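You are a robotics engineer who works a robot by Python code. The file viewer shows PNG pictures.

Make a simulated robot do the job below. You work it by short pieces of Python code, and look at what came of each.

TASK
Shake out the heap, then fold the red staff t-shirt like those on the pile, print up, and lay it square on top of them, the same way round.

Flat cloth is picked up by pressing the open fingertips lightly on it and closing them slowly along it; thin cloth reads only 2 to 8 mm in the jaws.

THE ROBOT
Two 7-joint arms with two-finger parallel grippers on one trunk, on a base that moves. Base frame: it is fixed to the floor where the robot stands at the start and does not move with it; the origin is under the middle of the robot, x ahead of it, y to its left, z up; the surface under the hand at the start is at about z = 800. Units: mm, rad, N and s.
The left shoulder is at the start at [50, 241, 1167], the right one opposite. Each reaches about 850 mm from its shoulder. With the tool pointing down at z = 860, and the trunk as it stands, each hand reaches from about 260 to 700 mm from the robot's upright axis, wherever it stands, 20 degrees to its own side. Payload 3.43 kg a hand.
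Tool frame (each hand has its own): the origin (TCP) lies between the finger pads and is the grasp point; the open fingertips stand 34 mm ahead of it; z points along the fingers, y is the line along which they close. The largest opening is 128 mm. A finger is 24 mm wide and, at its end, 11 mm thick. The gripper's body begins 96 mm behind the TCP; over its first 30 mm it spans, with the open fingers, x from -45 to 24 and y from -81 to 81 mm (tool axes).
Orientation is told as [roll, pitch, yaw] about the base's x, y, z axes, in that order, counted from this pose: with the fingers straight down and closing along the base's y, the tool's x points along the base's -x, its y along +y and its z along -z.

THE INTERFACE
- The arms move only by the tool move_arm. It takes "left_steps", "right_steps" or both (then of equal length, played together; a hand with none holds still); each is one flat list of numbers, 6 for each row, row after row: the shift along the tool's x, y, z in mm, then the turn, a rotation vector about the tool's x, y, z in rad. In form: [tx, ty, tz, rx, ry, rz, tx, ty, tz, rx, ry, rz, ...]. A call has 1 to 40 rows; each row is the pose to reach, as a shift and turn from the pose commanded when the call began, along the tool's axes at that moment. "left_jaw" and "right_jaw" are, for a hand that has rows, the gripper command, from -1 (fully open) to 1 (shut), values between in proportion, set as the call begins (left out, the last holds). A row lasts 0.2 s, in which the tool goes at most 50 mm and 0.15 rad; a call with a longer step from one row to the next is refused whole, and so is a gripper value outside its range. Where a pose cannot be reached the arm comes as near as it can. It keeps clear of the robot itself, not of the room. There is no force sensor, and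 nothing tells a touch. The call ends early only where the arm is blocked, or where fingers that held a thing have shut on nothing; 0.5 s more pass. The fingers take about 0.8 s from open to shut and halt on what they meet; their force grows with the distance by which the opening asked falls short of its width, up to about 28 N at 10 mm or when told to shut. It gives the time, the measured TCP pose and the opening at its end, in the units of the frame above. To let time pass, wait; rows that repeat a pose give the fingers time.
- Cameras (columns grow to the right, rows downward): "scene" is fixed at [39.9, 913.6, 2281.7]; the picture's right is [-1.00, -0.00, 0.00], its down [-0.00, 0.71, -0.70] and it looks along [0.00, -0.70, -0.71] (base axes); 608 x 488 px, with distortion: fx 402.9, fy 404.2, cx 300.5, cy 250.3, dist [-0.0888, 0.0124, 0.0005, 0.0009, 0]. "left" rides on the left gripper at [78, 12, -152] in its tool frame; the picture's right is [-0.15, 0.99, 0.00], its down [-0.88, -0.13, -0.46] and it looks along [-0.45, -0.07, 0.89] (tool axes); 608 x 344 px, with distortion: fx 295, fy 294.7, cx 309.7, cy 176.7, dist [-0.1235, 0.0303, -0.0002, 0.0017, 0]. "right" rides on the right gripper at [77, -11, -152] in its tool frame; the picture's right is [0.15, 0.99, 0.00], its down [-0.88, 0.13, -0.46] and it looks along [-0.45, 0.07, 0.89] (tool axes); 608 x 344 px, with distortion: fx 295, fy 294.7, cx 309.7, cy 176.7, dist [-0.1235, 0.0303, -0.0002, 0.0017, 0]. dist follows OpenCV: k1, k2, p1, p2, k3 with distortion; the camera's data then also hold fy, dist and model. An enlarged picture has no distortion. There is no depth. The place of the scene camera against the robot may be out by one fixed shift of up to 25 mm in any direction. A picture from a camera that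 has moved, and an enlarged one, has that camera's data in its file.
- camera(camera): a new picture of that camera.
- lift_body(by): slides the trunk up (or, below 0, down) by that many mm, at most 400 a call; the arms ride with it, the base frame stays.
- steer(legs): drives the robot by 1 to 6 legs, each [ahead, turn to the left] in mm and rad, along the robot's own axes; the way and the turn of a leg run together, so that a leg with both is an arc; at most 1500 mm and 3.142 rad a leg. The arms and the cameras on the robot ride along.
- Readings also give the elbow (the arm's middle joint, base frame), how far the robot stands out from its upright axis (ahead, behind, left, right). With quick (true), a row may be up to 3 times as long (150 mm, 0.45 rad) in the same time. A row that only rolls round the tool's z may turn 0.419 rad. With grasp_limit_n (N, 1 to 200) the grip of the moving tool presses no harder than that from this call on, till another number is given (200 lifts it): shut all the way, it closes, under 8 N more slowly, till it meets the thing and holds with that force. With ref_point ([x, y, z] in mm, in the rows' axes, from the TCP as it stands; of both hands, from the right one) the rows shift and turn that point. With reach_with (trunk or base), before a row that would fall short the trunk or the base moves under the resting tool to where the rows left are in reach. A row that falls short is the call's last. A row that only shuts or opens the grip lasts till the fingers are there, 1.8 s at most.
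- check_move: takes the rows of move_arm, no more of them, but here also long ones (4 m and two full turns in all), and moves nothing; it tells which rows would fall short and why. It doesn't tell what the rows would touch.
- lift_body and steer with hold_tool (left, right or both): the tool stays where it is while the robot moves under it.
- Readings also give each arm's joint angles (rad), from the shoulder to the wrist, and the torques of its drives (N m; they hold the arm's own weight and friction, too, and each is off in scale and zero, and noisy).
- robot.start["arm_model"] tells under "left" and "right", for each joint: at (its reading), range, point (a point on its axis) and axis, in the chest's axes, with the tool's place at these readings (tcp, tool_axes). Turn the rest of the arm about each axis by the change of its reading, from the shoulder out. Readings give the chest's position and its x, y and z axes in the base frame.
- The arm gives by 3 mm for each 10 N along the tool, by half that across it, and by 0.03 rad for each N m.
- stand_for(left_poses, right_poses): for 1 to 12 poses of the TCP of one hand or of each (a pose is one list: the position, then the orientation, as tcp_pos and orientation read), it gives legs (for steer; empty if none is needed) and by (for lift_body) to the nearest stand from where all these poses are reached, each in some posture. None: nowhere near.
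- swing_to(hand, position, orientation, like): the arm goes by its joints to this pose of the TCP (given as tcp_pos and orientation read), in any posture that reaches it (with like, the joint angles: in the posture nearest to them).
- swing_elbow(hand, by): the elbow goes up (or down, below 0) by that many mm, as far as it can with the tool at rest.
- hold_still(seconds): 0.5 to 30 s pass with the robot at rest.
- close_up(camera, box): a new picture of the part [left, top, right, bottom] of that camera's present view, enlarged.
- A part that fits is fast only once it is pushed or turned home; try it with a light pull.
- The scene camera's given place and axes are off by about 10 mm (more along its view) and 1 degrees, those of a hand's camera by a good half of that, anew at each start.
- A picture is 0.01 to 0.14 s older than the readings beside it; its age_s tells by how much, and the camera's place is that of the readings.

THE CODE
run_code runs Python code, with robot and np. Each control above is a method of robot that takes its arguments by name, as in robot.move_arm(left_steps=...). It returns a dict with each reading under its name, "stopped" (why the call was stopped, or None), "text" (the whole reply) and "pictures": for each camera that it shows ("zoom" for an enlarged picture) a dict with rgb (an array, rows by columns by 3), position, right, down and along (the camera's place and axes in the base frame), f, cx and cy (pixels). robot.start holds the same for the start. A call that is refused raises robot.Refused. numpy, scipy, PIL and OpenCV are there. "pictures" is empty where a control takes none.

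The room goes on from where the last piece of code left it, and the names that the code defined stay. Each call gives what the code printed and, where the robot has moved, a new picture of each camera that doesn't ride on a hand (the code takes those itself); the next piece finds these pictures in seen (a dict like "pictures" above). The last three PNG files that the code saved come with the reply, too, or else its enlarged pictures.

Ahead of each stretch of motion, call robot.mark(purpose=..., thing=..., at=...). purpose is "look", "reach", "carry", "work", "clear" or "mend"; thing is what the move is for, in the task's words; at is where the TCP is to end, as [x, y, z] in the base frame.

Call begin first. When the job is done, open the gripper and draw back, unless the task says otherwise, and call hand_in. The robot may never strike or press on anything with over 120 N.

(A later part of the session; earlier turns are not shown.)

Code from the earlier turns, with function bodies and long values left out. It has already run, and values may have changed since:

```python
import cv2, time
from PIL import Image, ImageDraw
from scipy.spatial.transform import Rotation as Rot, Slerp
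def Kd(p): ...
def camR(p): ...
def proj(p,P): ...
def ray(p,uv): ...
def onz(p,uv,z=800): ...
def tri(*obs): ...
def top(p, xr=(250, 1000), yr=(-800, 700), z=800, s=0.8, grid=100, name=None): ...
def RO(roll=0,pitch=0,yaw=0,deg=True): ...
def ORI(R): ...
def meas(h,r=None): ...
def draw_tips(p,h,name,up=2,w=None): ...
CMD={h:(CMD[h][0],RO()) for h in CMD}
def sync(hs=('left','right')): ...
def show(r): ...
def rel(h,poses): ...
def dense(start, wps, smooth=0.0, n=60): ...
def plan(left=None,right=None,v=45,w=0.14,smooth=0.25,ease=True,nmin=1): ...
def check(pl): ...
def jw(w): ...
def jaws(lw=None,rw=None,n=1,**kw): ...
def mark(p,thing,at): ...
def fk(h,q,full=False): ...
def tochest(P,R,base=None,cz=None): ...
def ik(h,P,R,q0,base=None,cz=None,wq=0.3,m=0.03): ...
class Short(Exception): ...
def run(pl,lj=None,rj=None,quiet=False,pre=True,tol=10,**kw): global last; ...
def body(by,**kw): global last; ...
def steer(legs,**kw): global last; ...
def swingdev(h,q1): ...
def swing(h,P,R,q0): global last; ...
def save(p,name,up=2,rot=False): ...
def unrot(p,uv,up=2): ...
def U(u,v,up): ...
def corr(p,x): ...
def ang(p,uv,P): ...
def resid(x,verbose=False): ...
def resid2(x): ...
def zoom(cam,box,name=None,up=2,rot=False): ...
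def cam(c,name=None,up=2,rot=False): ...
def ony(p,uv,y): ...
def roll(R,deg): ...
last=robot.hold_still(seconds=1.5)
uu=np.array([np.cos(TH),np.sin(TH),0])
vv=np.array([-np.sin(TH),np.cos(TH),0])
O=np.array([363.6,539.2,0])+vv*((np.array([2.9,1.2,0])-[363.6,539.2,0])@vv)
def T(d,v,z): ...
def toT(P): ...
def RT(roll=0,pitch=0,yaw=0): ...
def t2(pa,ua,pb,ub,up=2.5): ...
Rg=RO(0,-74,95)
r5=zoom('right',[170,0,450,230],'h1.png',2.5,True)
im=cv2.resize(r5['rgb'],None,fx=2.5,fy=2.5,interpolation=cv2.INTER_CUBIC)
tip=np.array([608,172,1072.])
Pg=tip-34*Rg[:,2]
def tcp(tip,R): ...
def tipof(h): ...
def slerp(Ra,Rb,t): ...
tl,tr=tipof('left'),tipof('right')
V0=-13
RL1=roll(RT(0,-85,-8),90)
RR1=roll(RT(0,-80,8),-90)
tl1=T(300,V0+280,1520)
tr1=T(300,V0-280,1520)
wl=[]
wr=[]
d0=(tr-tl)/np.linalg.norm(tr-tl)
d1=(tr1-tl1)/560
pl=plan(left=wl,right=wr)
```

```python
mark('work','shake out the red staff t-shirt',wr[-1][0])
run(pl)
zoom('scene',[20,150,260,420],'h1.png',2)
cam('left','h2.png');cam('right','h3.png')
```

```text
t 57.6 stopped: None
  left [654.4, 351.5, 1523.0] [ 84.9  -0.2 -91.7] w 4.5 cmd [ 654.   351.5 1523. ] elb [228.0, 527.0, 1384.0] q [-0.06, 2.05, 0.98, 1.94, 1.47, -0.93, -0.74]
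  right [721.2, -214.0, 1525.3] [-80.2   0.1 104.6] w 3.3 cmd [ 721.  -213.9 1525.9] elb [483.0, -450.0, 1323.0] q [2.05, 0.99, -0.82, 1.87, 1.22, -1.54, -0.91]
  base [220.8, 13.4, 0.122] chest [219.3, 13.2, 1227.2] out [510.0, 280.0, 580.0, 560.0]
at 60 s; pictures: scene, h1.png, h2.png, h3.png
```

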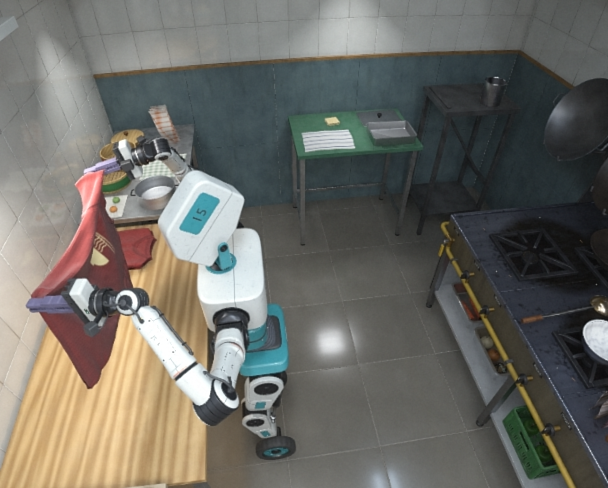

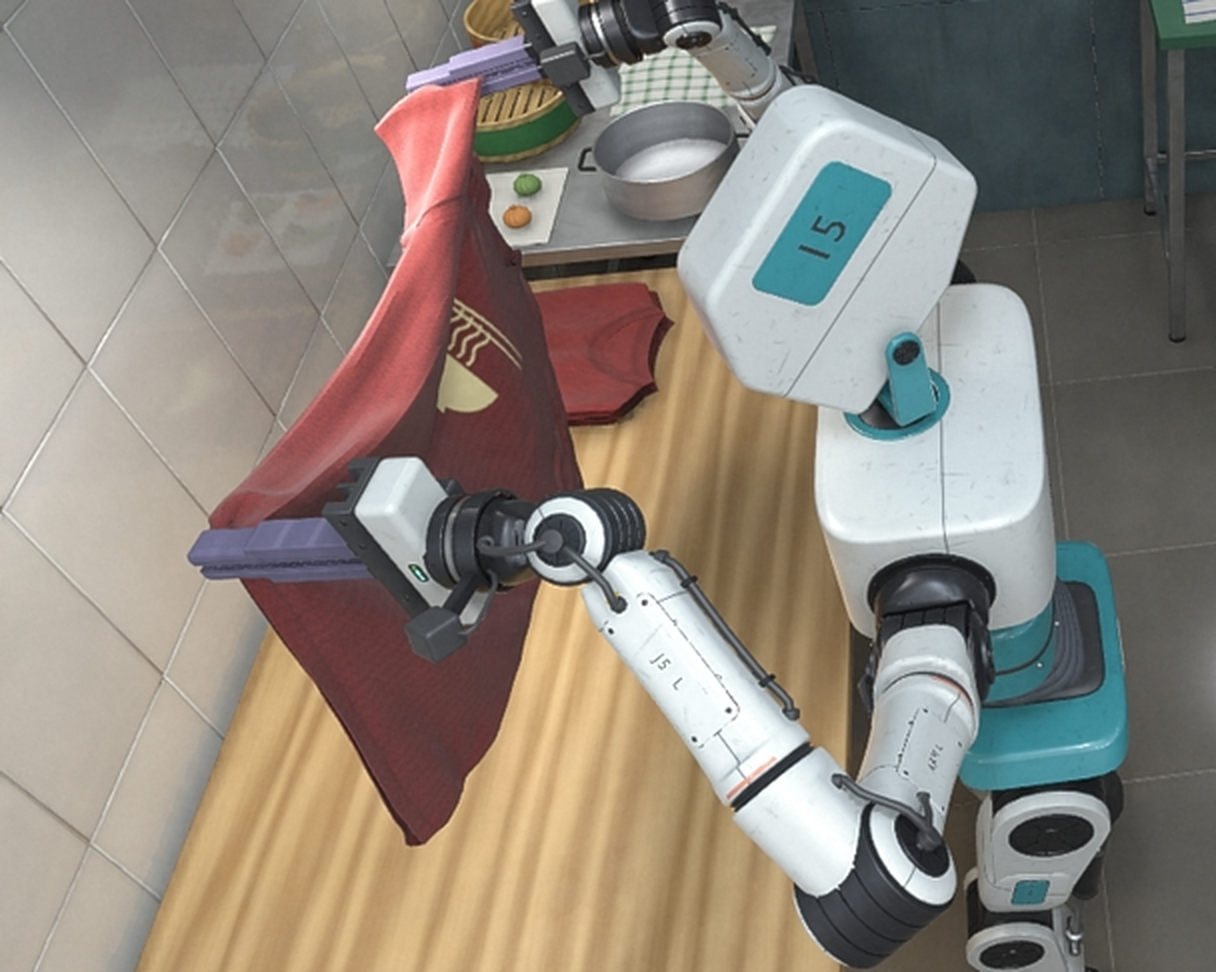

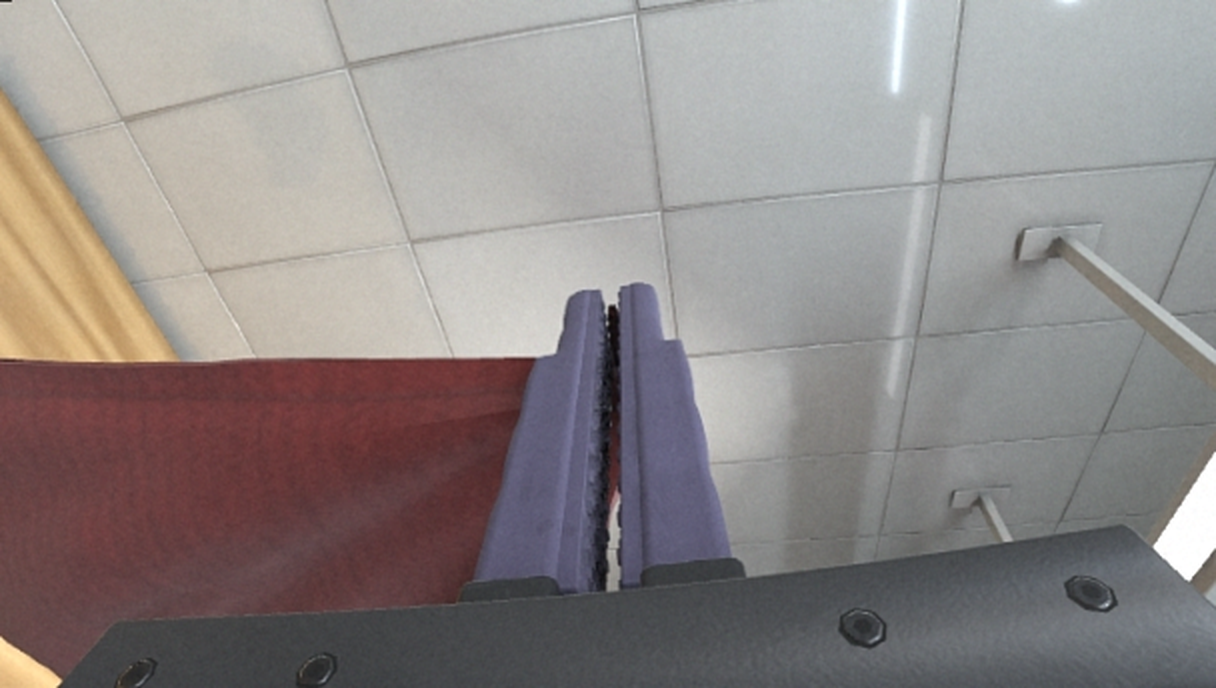

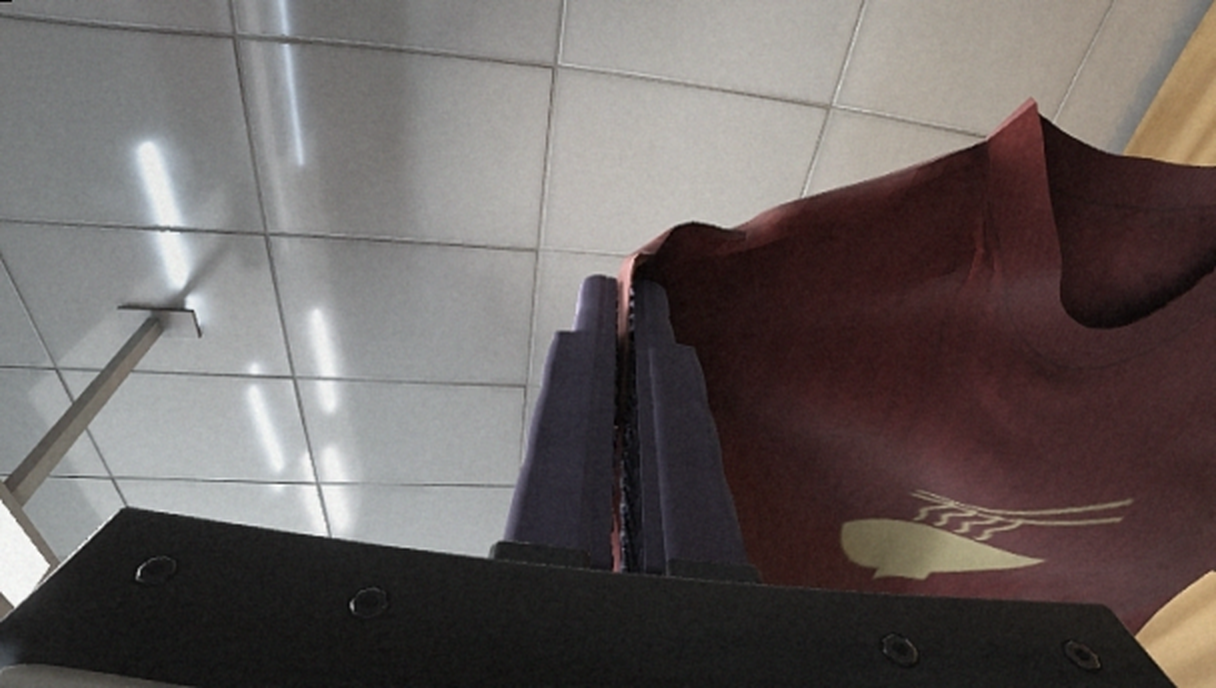

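```python
def LR(d,z,pit,half=289,yaw=8,dl=0):
    return tcp(T(d+dl,V0+half,z),roll(RT(0,pit,-yaw),90)),tcp(T(d,V0-half,z),roll(RT(0,pit,yaw),-90))
def both(seq,**kw):
    W=[LR(*s) for s in seq];return plan(left=[w[0] for w in W],right=[w[1] for w in W],**kw)
for d,z,pit in[(620,1440,-100),(600,1450,-100),(580,1450,-100),(600,1400,-100)]:
    print(d,z);check(both([(d,z,pit),(d-60,z-100,-90),(280,1100,-65)]))
zoom('scene',[60,165,140,290],'h1.png',2)
```

```text
620 1440
left hand would fall short: row 18, 19 (row 18: joint 4 at its end (1 is at the shoulder); short by 7.0 mm and 0.0 rad; the last pose is in reach with the trunk moved by -100.0 mm; with reach_with the robot looks for a place from which the rows are in reach)
right hand would fall short: row 18, 19 (row 18: joint 4 at its end (1 is at the shoulder); short by 10.0 mm and 0.017 rad; the last pose is in reach with the trunk moved by -150.0 mm; with reach_with the robot looks for a place from which the rows are in reach)
600 1450
left hand would fall short: row 17, 18 (row 17: joint 4 at its end (1 is at the shoulder); short by 8.0 mm and 0.0 rad; the last pose is in reach with the trunk moved by -100.0 mm; with reach_with the robot looks for a place from which the rows are in reach)
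right hand would fall short: row 17, 18 (row 17: joint 4 at its end (1 is at the shoulder); short by 12.0 mm and 0.017 rad; the last pose is in reach with the trunk moved by -150.0 mm; with reach_with the robot looks for a place from which the rows are in reach)
580 1450
left hand would fall short: row 16, 17 (row 16: joint 4 at its end (1 is at the shoulder); short by 9.0 mm and 0.017 rad; the last pose is in reach with the trunk moved by -100.0 mm; with reach_with the robot looks for a place from which the rows are in reach)
right hand would fall short: row 16, 17 (row 16: joint 4 at its end (1 is at the shoulder); short by 12.0 mm and 0.017 rad; the last pose is in reach with the trunk moved by -150.0 mm; with reach_with the robot looks for a place from which the rows are in reach)
600 1400
left hand would fall short: row 17, 18 (row 17: joint 4 at its end (1 is at the shoulder); short by 6.0 mm and 0.0 rad; the last pose is in reach with the trunk moved by -100.0 mm; with reach_with the robot looks for a place from which the rows are in reach)
right hand would fall short: row 17, 18 (row 17: joint 4 at its end (1 is at the shoulder); short by 9.0 mm and 0.017 rad; the last pose is in reach with the trunk moved by -150.0 mm; with reach_with the robot looks for a place from which the rows are in reach)
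at 60 s; pictures: scene, h1.png
```

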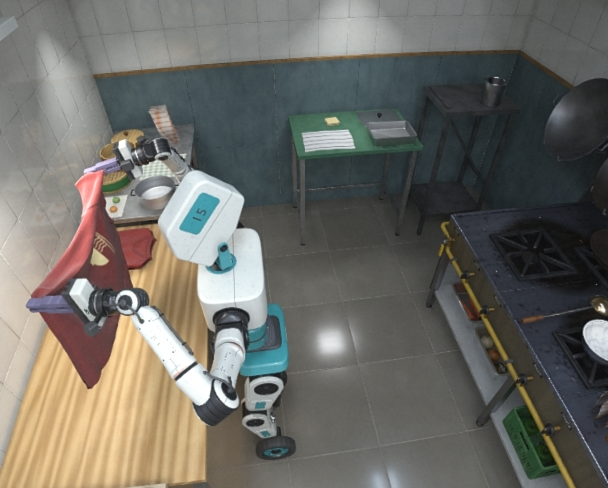

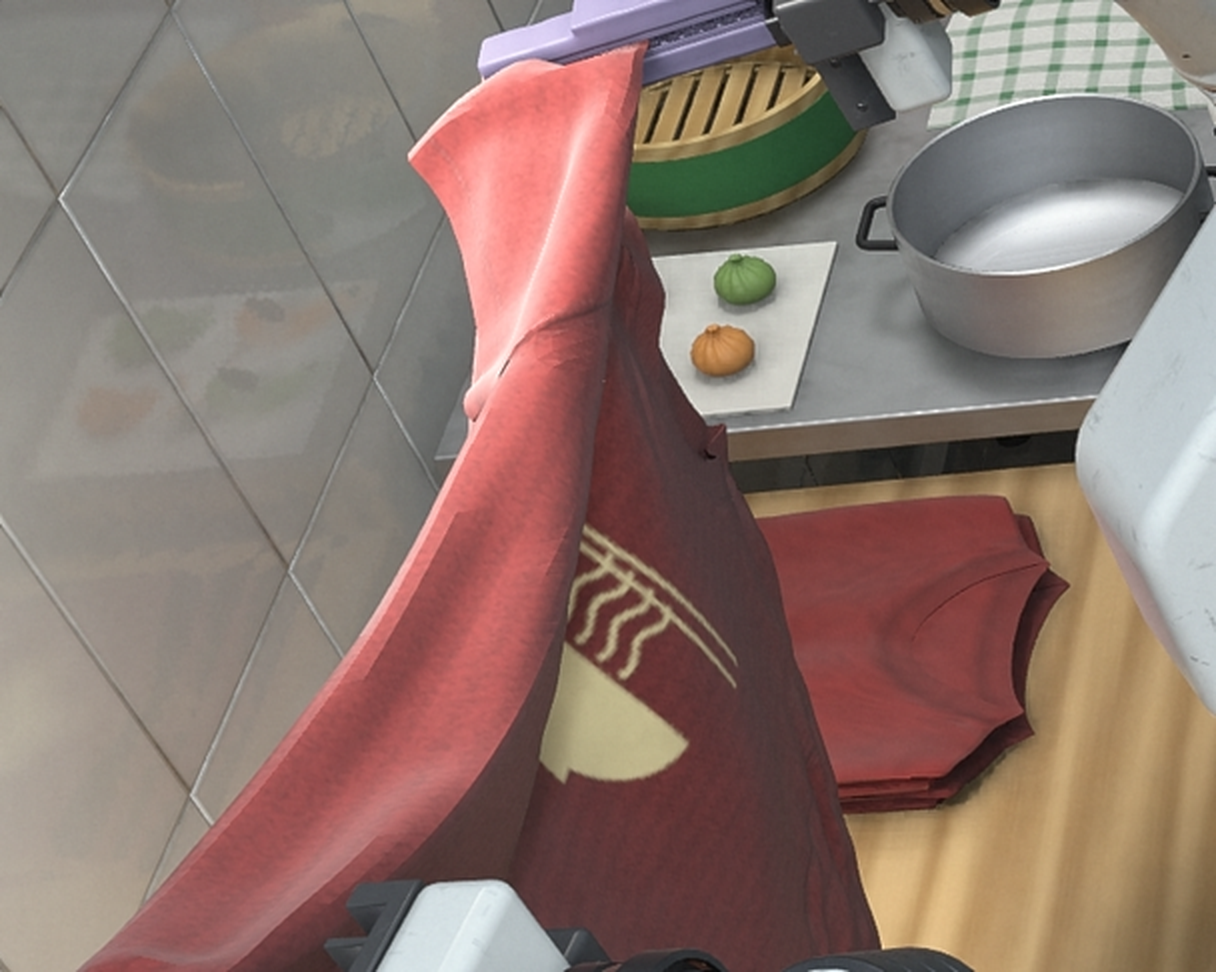

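```python
lo=LR(310,1520,-84);hi=LR(335,1640,-92)
mark('work','shake out the red staff t-shirt',lo[1][0])
run({'left':[lo[0],hi[0],hi[0],lo[0],hi[0],hi[0],lo[0],lo[0]],'right':[lo[1],hi[1],hi[1],lo[1],hi[1],hi[1],lo[1],lo[1]]},quick=True,quiet=True)
mark('carry','red staff t-shirt',LR(615,1470,-100)[1][0])
run(both([(615,1470,-100)],v=35))
zoom('scene',[0,170,200,420],'h1.png',2)
cam('right','h2.png')
```

```text
t 65.9 stopped: None
  left [965.9, 397.8, 1464.4] [100.1   0.  -91.2] w 4.5 cmd [ 966.2  397.3 1464.1] elb [445.0, 454.0, 1354.0] q [-1.04, 2.5, 1.23, 1.03, 0.5, -0.22, -0.18]
  right [1034.9, -186.1, 1464.5] [-100.     0.1  104.8] w 3.3 cmd [1034.9 -186.  1464.1] elb [578.0, -350.0, 1263.0] q [1.66, 0.61, -0.99, 1.04, 0.74, -0.46, -1.12]
  base [220.9, 13.5, 0.122] chest [219.5, 13.5, 1227.4] out [820.0, 280.0, 480.0, 470.0]
at 68 s; pictures: scene, h1.png, h2.png
```

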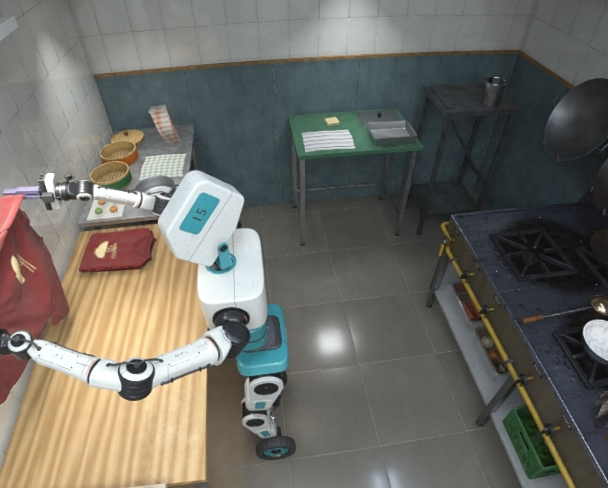

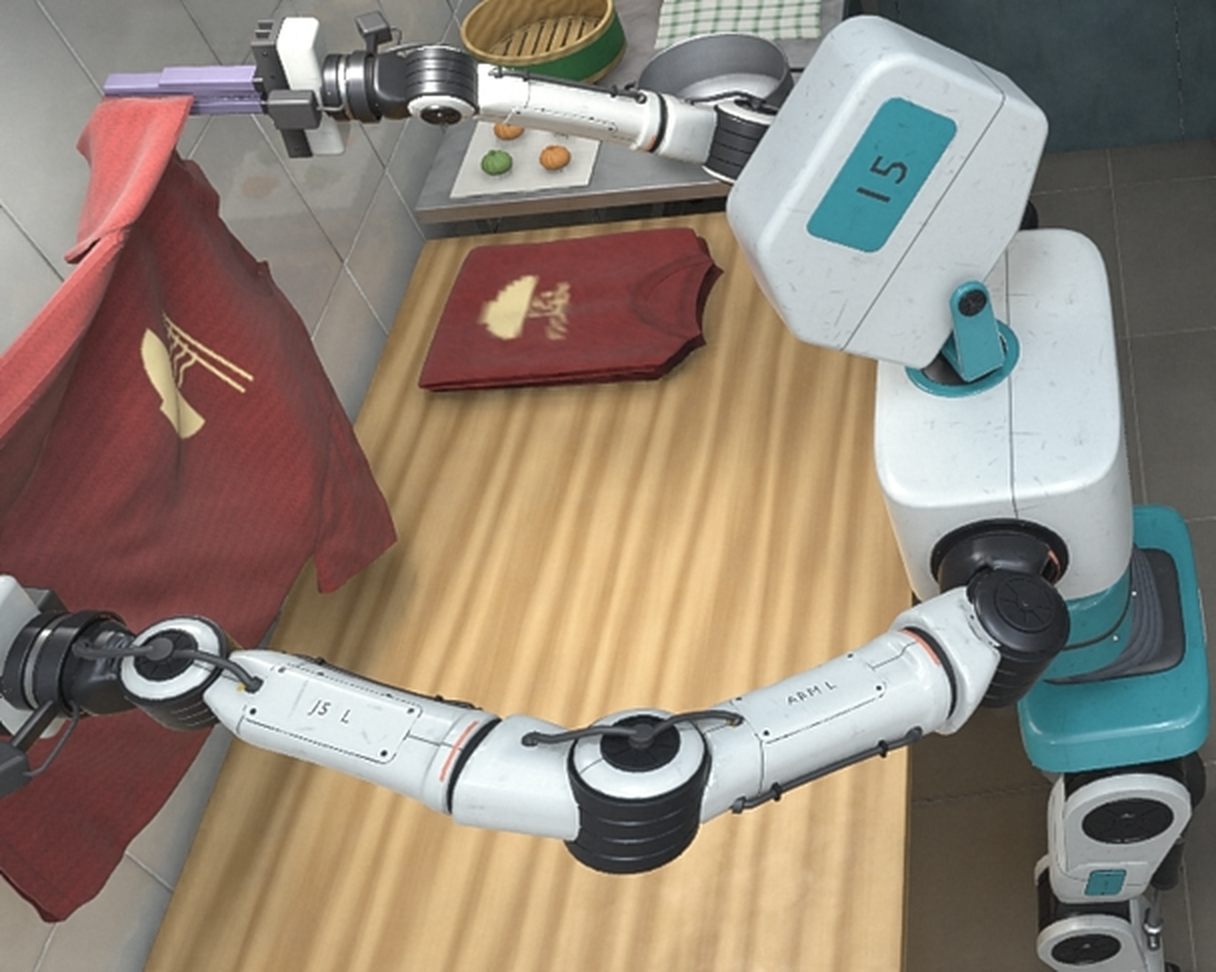

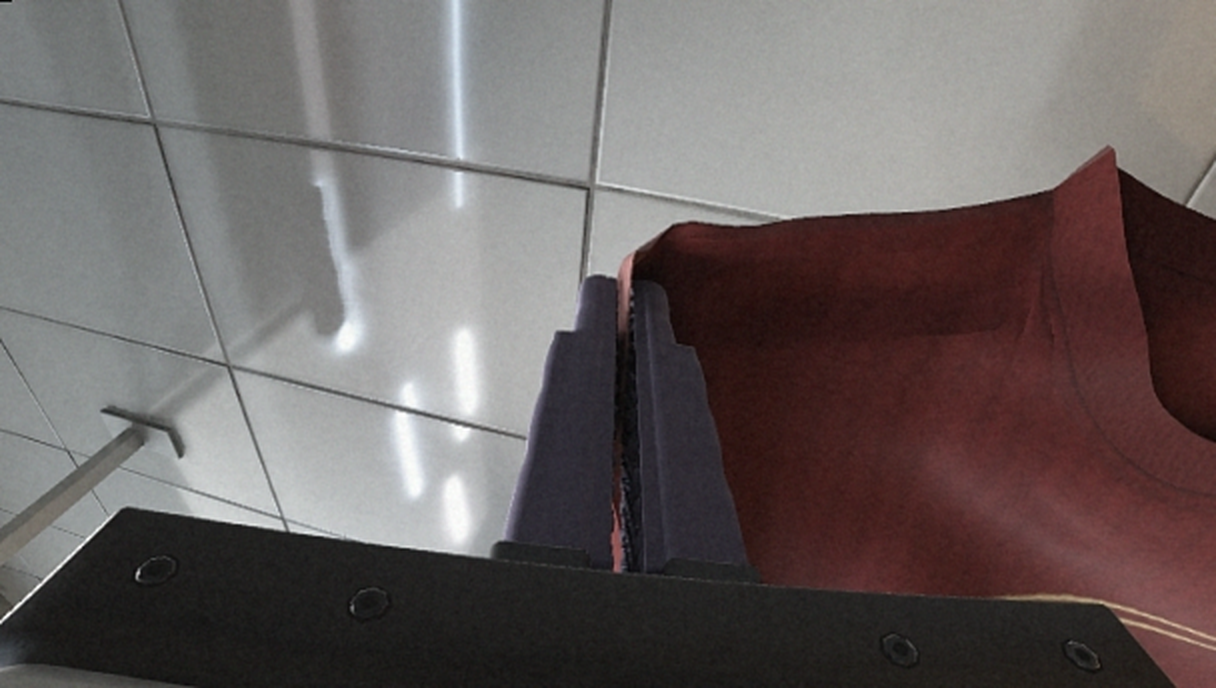

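```python
s5=zoom('scene',[0,170,200,420],'h1.png',2)
def ond(p,uv,d):
    v=ray(p,uv);o=p['position'];return toT(o+v*(d-(o-O)@uu)/(v@uu))
for nm,uv in[('sl tip up',(397,541)),('sl tip lo',(322,593)),('pit',(315,552)),('hem',(50,921)),('collar',(268,263))]:
    print(nm,[ond(s5,U(*uv,2),d) for d in(580,610,640)])
```

```text
sl tip up [array([ 580. , -226.7,  877.3]), array([ 610. , -266.4,  828.4]), array([ 640. , -306. ,  779.6])]
sl tip lo [array([580. , -89. , 974.9]), array([ 610. , -123.8,  929.5]), array([ 640. , -158.7,  884.1])]
pit [array([ 580. , -116.7, 1009.4]), array([ 610. , -152.5,  965.2]), array([ 640. , -188.3,  921. ])]
hem [array([ 580. ,  327.9, 1150. ]), array([ 610. ,  307.7, 1110.7]), array([ 640. ,  287.4, 1071.4])]
collar [array([ 580. , -309.4, 1243.1]), array([ 610. , -352. , 1207.1]), array([ 640. , -394.5, 1171.1])]
at 69 s; pictures: h1.png
```

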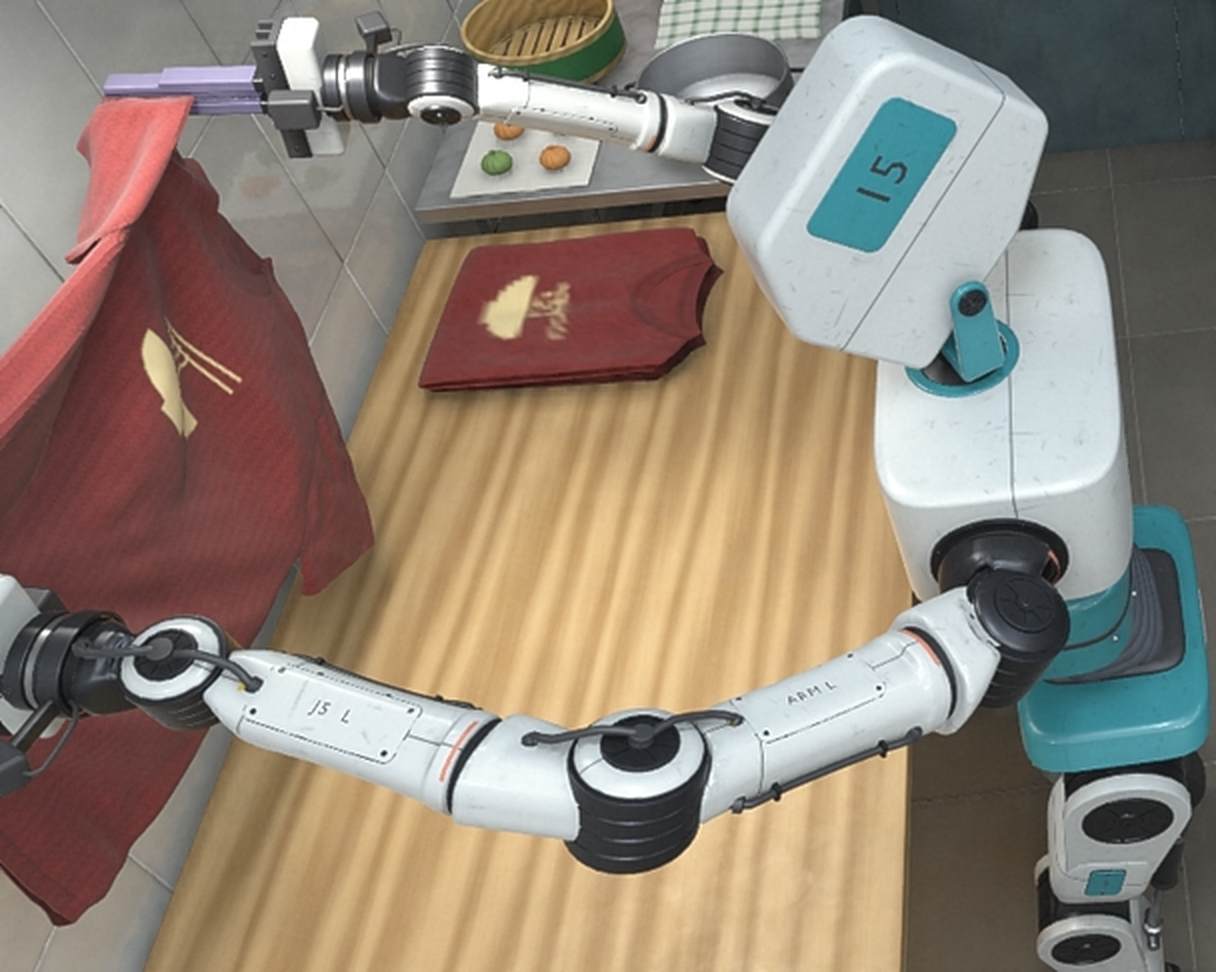

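```python
mark('carry','lay the red staff t-shirt flat, face down',LR(265,1085,-45)[1][0])
run(both([(575,1395,-95),(265,1085,-45)],v=32))
zoom('scene',[0,200,230,460],'h1.png',2)
```

```text
t 73.6 stopped: None
  left [628.8, 356.2, 1108.8] [ 45.1  -0.1 -91.4] w 4.5 cmd [ 628.   356.1 1109. ] elb [241.0, 565.0, 1279.0] q [-0.38, 1.74, 0.53, 2.44, 1.15, -1.03, -0.6]
  right [696.0, -224.4, 1109.5] [-45.3   0.1 104.4] w 3.3 cmd [ 696.4 -224.5 1109. ] elb [381.0, -519.0, 1222.0] q [1.2, 1.48, -0.98, 2.45, 1.12, -1.22, -0.67]
  base [220.9, 13.5, 0.122] chest [219.3, 13.3, 1228.1] out [480.0, 280.0, 610.0, 610.0]
at 74 s; pictures: scene, h1.png
```

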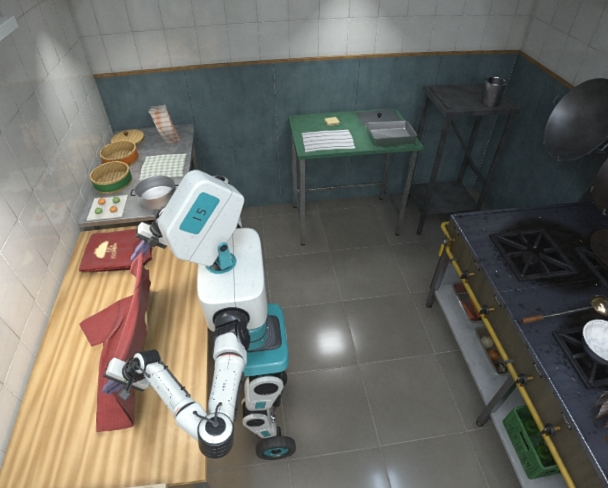

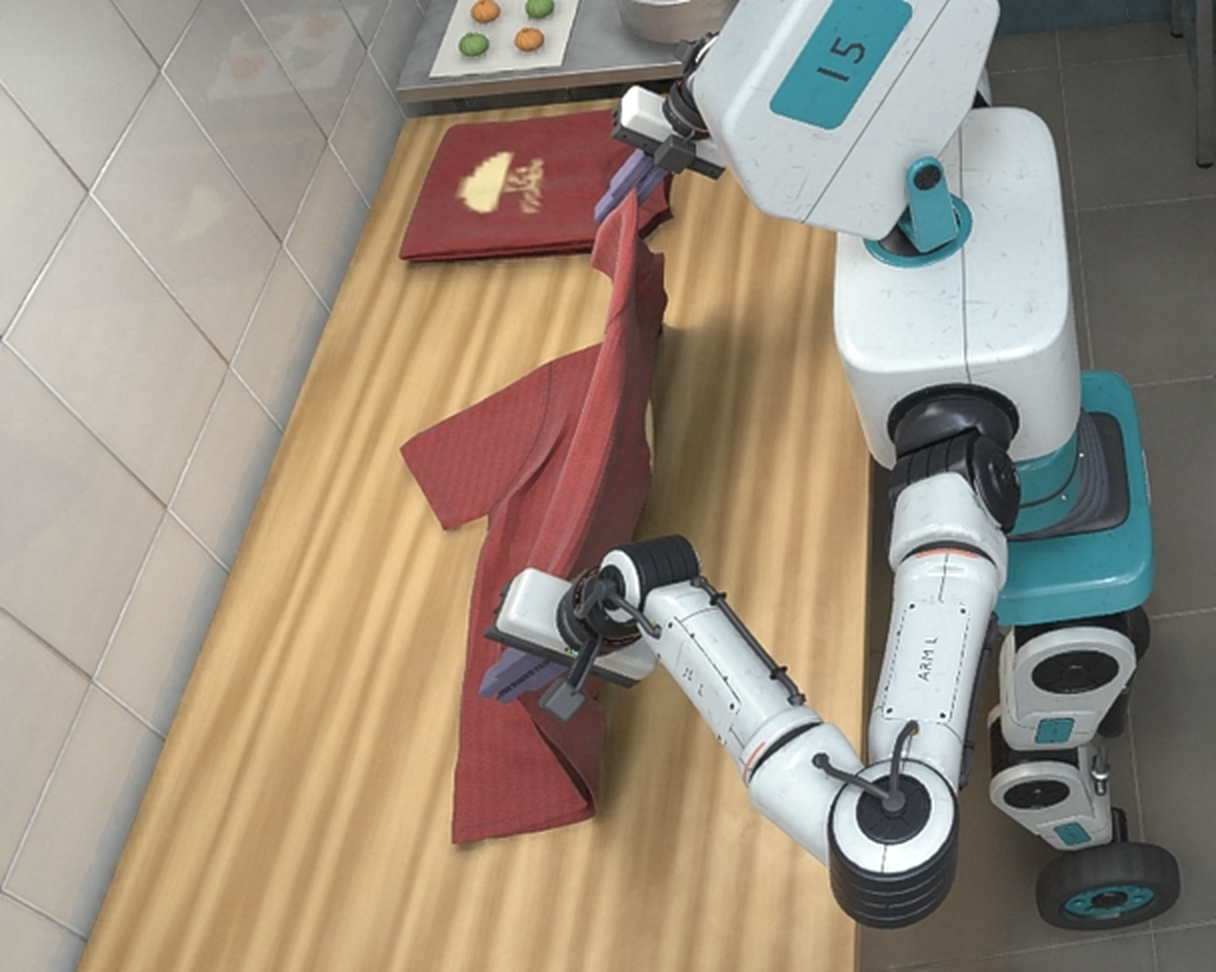

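```python
def topT(p,dr=(-100,750),vr=(-500,500),z=802,s=1.2,grid=50,name=None,marks=()):
    H=int((dr[1]-dr[0])*s);W=int((vr[1]-vr[0])*s)
    D=dr[1]-(np.arange(H)+.5)/s;V=vr[1]-(np.arange(W)+.5)/s
    P=O+D[:,None,None]*uu+V[None,:,None]*vv+np.array([0,0,z])
    uv=np.nan_to_num(proj(p,P),nan=-10).astype(np.float32)
    im=cv2.remap(p['rgb'],uv[...,0],uv[...,1],cv2.INTER_CUBIC)
    ov=im.copy()
    ds=range(int(np.ceil(dr[0]/grid)*grid),int(dr[1])+1,grid);vs=range(int(np.ceil(vr[0]/grid)*grid),int(vr[1])+1,grid)
    for d in ds: r=int((dr[1]-d)*s);cv2.line(ov,(0,r),(W,r),(0,255,255),1)
    for v in vs: c=int((vr[1]-v)*s);cv2.line(ov,(c,0),(c,H),(0,255,255),1)
    im=cv2.addWeighted(ov,.22,im,.78,0)
    for d in ds: cv2.putText(im,str(d),(2,int((dr[1]-d)*s)-2),0,.4,(0,0,255),1)
    for v in vs: cv2.putText(im,str(v),(int((vr[1]-v)*s)+2,H-4),0,.4,(0,0,255),1)
    for d,v in marks: cv2.circle(im,(int((vr[1]-v)*s),int((dr[1]-d)*s)),4,(0,255,0),1)
    if name: Image.fromarray(im).save(name)
    return im
def tview(name='top.png',**kw):
    p=zoom('scene',[45,255,235,450]);topT(p,name=name,**kw);return p
s6=tview()
```

```text
at 74 s; pictures: top.png
```

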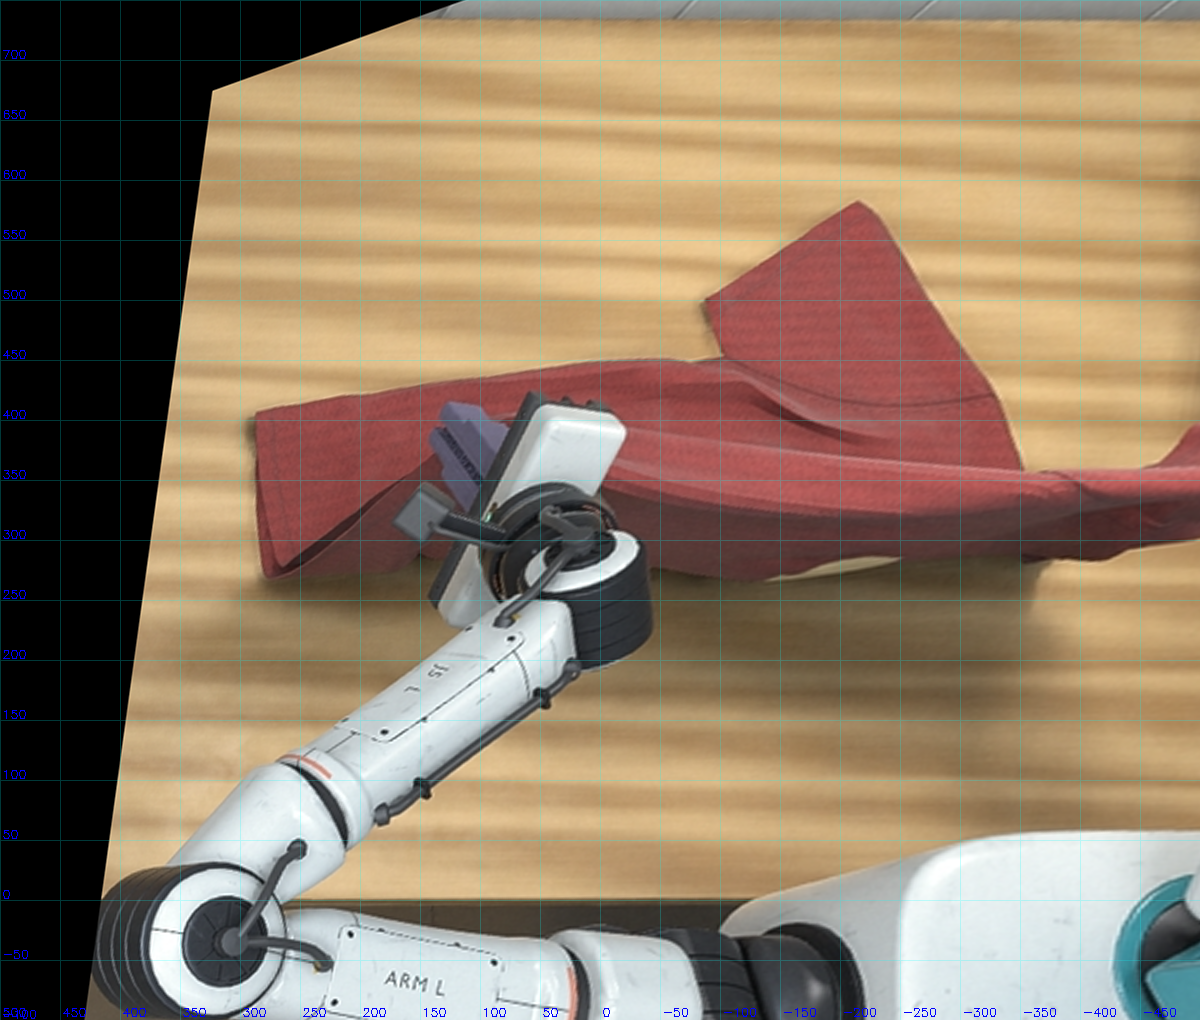

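```python
mark('carry','lay the red staff t-shirt flat, face down',LR(-5,825,-48)[1][0])
steer([[-150,0]],hold_tool='both')
print(toT(last['robot x, y, heading'][:2]+[0]),toT(tipof('left')),toT(tipof('right')))
for end in[(-10,822,-50),(-10,822,-40)]:
    check(both([(60,875,end[2]),end]))
```

```text
t 77.8 stopped: None
  left [629.5, 356.2, 1108.4] [ 45.1  -0.1 -91.4] w 4.5 cmd [ 629.5  356.2 1108.4] elb [207.0, 497.0, 1359.0] q [-0.76, 2.22, 0.67, 1.88, 1.33, -0.65, -0.65]
  right [697.3, -224.2, 1109.0] [-45.2   0.1 104.4] w 3.3 cmd [ 697.3 -224.2 1109. ] elb [341.0, -480.0, 1191.0] q [1.29, 1.07, -1.06, 1.89, 1.04, -1.23, -0.9]
  base [67.2, -5.6, 0.122] chest [71.4, -4.7, 1226.9] out [630.0, 280.0, 560.0, 580.0]
[-358.1  -14.3    0. ] [ 266.5  275.8 1084.4] [ 266.  -301.9 1085. ]
left hand would fall short: row 8, 9, 10 (row 8: joint 1 at its end (1 is at the shoulder); short by 6.0 mm and 0.0 rad; another posture of the arm reaches the last pose; with reach_with the robot looks for a place from which the rows are in reach)
left hand would fall short: row 10 (row 10: joint 1 at its end (1 is at the shoulder); short by 20.0 mm and 0.0 rad; another posture of the arm reaches the last pose; with reach_with the robot looks for a place from which the rows are in reach)
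at 79 s; pictures: scene
```

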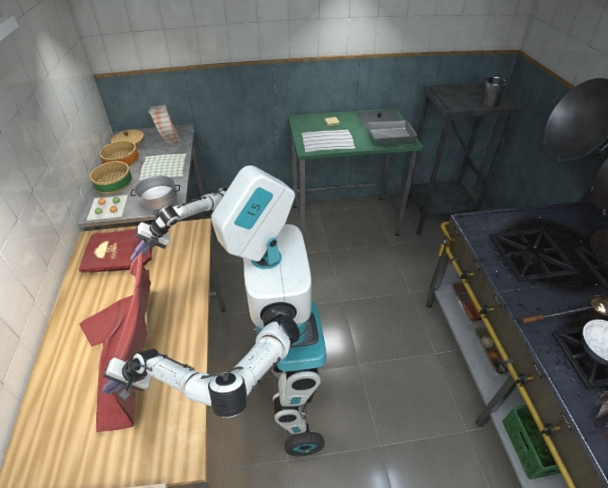

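```python
pl=both([(90,915,-42),(-20,872,-38)],v=32);check(pl)
run(pl,quiet=True)
body(-50)
print(toT(tipof('left')),toT(tipof('right')))
s7=tview();save(s7,'h1.png')
```

```text
left hand would fall short: row 11, 12, 13 (row 11: joint 4 at its end (1 is at the shoulder); short by 21.0 mm and 0.017 rad; the last pose is in reach with the trunk moved by -350.0 mm; with reach_with the robot looks for a place from which the rows are in reach)
right hand would fall short: row 11, 12, 13 (row 11: joint 4 at its end (1 is at the shoulder); short by 27.0 mm and 0.017 rad; the last pose is in reach with the trunk moved by -350.0 mm; with reach_with the robot looks for a place from which the rows are in reach)
Traceback (most recent call last):
  File "code46", line 3, in <module>
    run(pl,quiet=True)
    ~~~^^^^^^^^^^^^^^^
  File "code13", line 10, in run
    if 'every row is in reach' not in c['text']: raise Short('precheck: '+c['text'])
                                                 ^^^^^^^^^^^^^^^^^^^^^^^^^^^^^^^^^^^
Short: precheck: left hand would fall short: row 11, 12, 13 (row 11: joint 4 at its end (1 is at the shoulder); short by 21.0 mm and 0.017 rad; the last pose is in reach with the trunk moved by -350.0 mm; with reach_with the robot looks for a place from which the rows are in reach)
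right hand would fall short: row 11, 12, 13 (row 11: joint 4 at its end (1 is at the shoulder); short by 27.0 mm and 0.017 rad; the last pose is in reach with the trunk moved by -350.0 mm; with reach_with the robot looks for a place from which the rows are in reach)
at 79 s; pictures: scene
```

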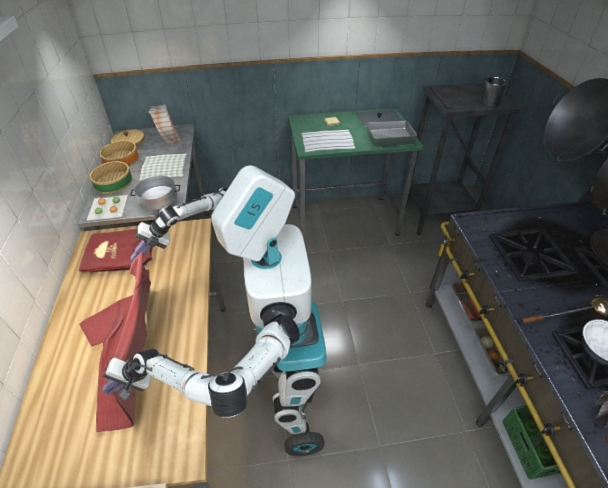

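```python
for pit,yaw,z in[(-40,30,850),(-40,35,830),(-30,30,830),(-30,30,850),(-25,8,830),(-35,40,822)]:
    print(pit,yaw,z);check(both([(90,905,pit,289,yaw*.7),(-20,z,pit,289,yaw)],v=32))
```

```text
-40 30 850
every row is in reach
-40 35 830
every row is in reach
-30 30 830
every row is in reach
-30 30 850
every row is in reach
-25 8 830
every row is in reach
-35 40 822
every row is in reach
at 79 s; pictures: scene
```

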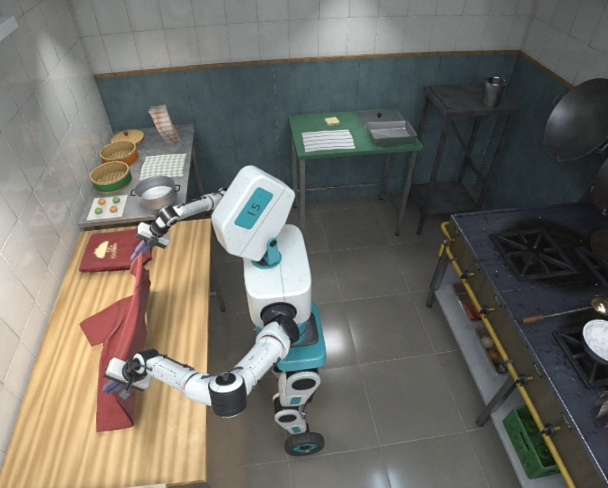

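```python
run(both([(90,905,-34,289,15),(-20,820,-31,289,20)],v=32))
s7=tview();save(s7,'h1.png')
```

```text
t 82.5 stopped: None
  left [351.6, 326.4, 850.5] [  30.8    0.1 -103.1] w 4.5 cmd [352.  326.3 849.1] elb [97.0, 551.0, 1233.0] q [-0.94, 1.69, 0.05, 2.43, 0.23, -0.68, -0.34]
  right [420.7, -259.7, 848.6] [-31.   -0.2 116.5] w 3.3 cmd [ 421.  -259.7  849.1] elb [201.0, -544.0, 1210.0] q [0.6, 1.57, -1.46, 2.43, 0.3, -0.7, -0.5]
  base [67.1, -5.7, 0.122] chest [70.8, -4.8, 1226.5] out [350.0, 280.0, 620.0, 610.0]
at 83 s; pictures: scene, top.png, h1.png
```

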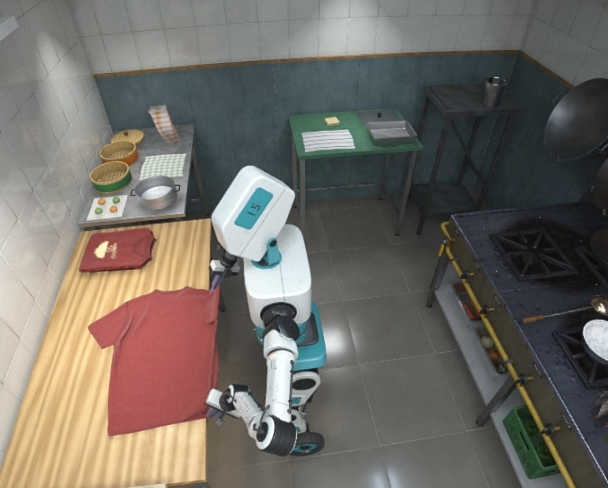

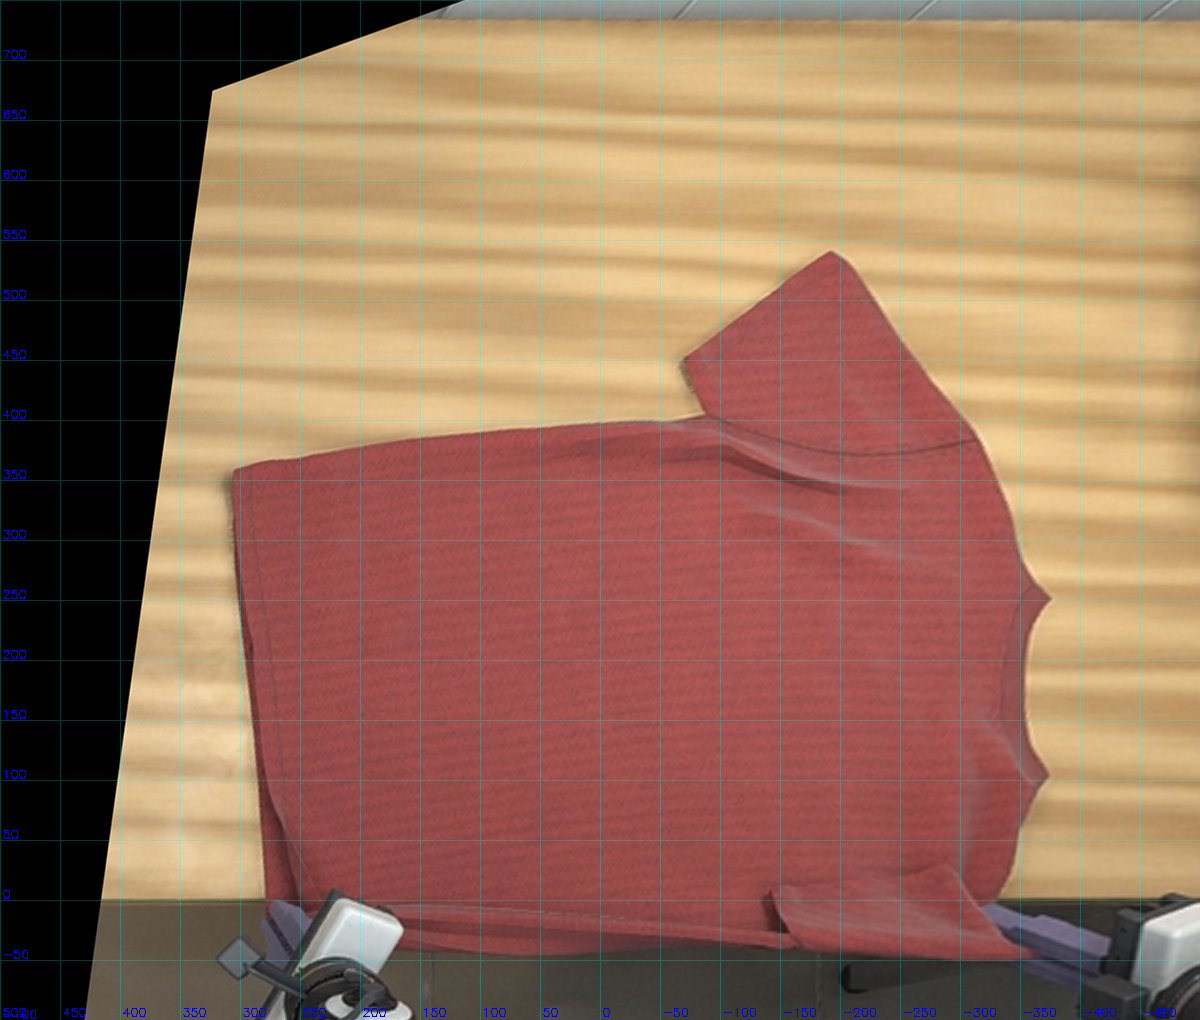

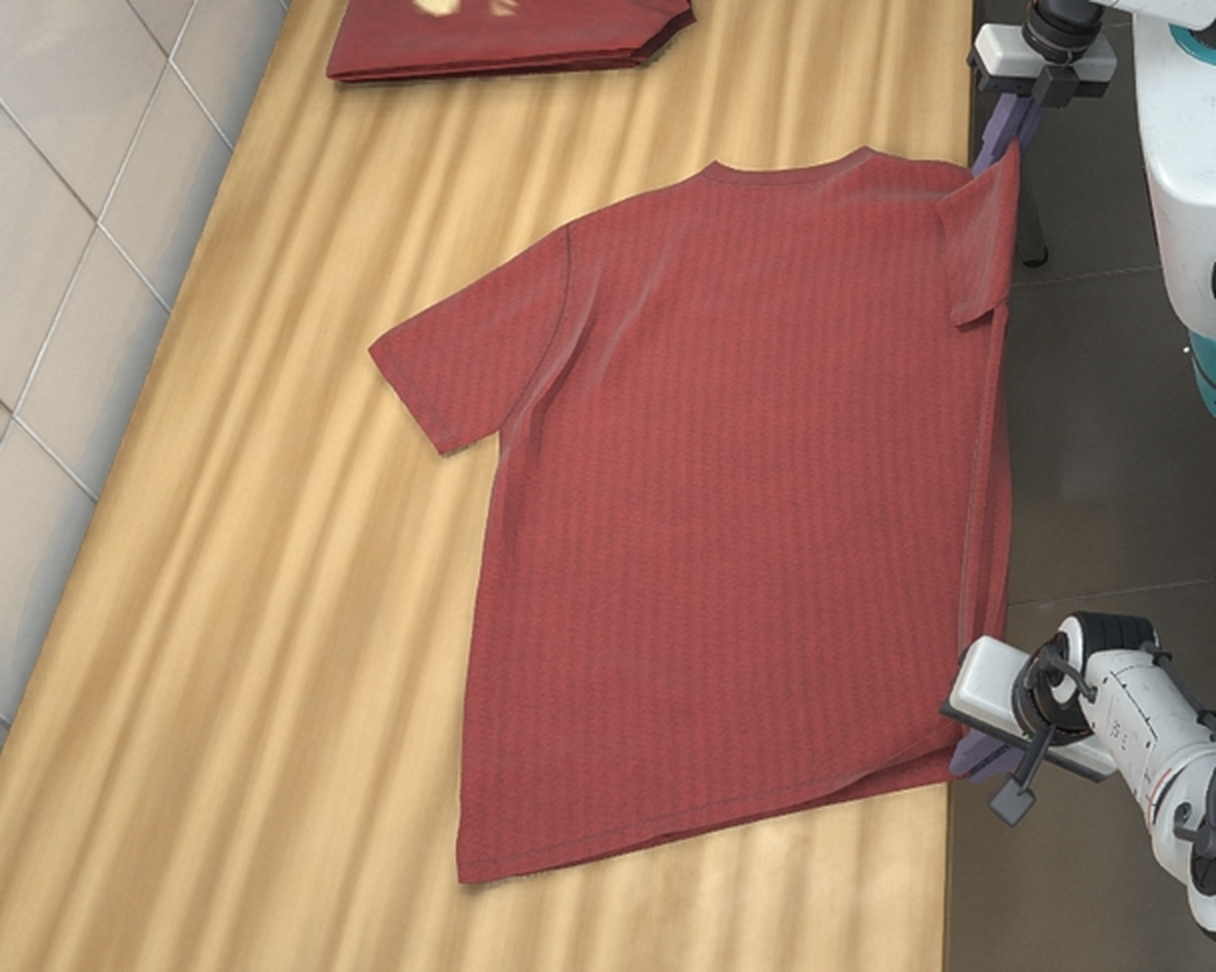

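```python
mark('clear','red staff t-shirt',T(40,-400,960))
jaws(lw=44,rw=44,quiet=True)
PL,RL=CMD['left'];PR,RR=CMD['right']
run(plan(left=[(PL+vv*55+[0,0,12],RL),(T(30,385,970),RT(0,0,0)@Rot.from_euler('z',75,degrees=True).as_matrix())],
         right=[(PR-vv*55+[0,0,12],RR),(T(30,-410,970),RT(0,0,0)@Rot.from_euler('z',-75,degrees=True).as_matrix())]))
s8=tview();save(s8,'h1.png')
```

```text
t 86.6 stopped: None
  left [404.8, 436.9, 970.9] [ -0.2  -0.1 -68.3] w 43.5 cmd [405.9 436.4 970. ] elb [136.0, 542.0, 1288.0] q [-0.76, 1.86, 0.56, 1.97, 1.69, -1.29, -0.75]
  right [498.4, -353.0, 970.5] [ 0.   0.  81.7] w 43.5 cmd [ 499.  -353.2  970. ] elb [255.0, -528.0, 1191.0] q [0.94, 1.37, -0.94, 1.98, 1.47, -1.63, -0.74]
  base [67.0, -5.7, 0.122] chest [70.4, -4.7, 1227.6] out [460.0, 280.0, 600.0, 610.0]
at 87 s; pictures: scene, top.png, h1.png
```

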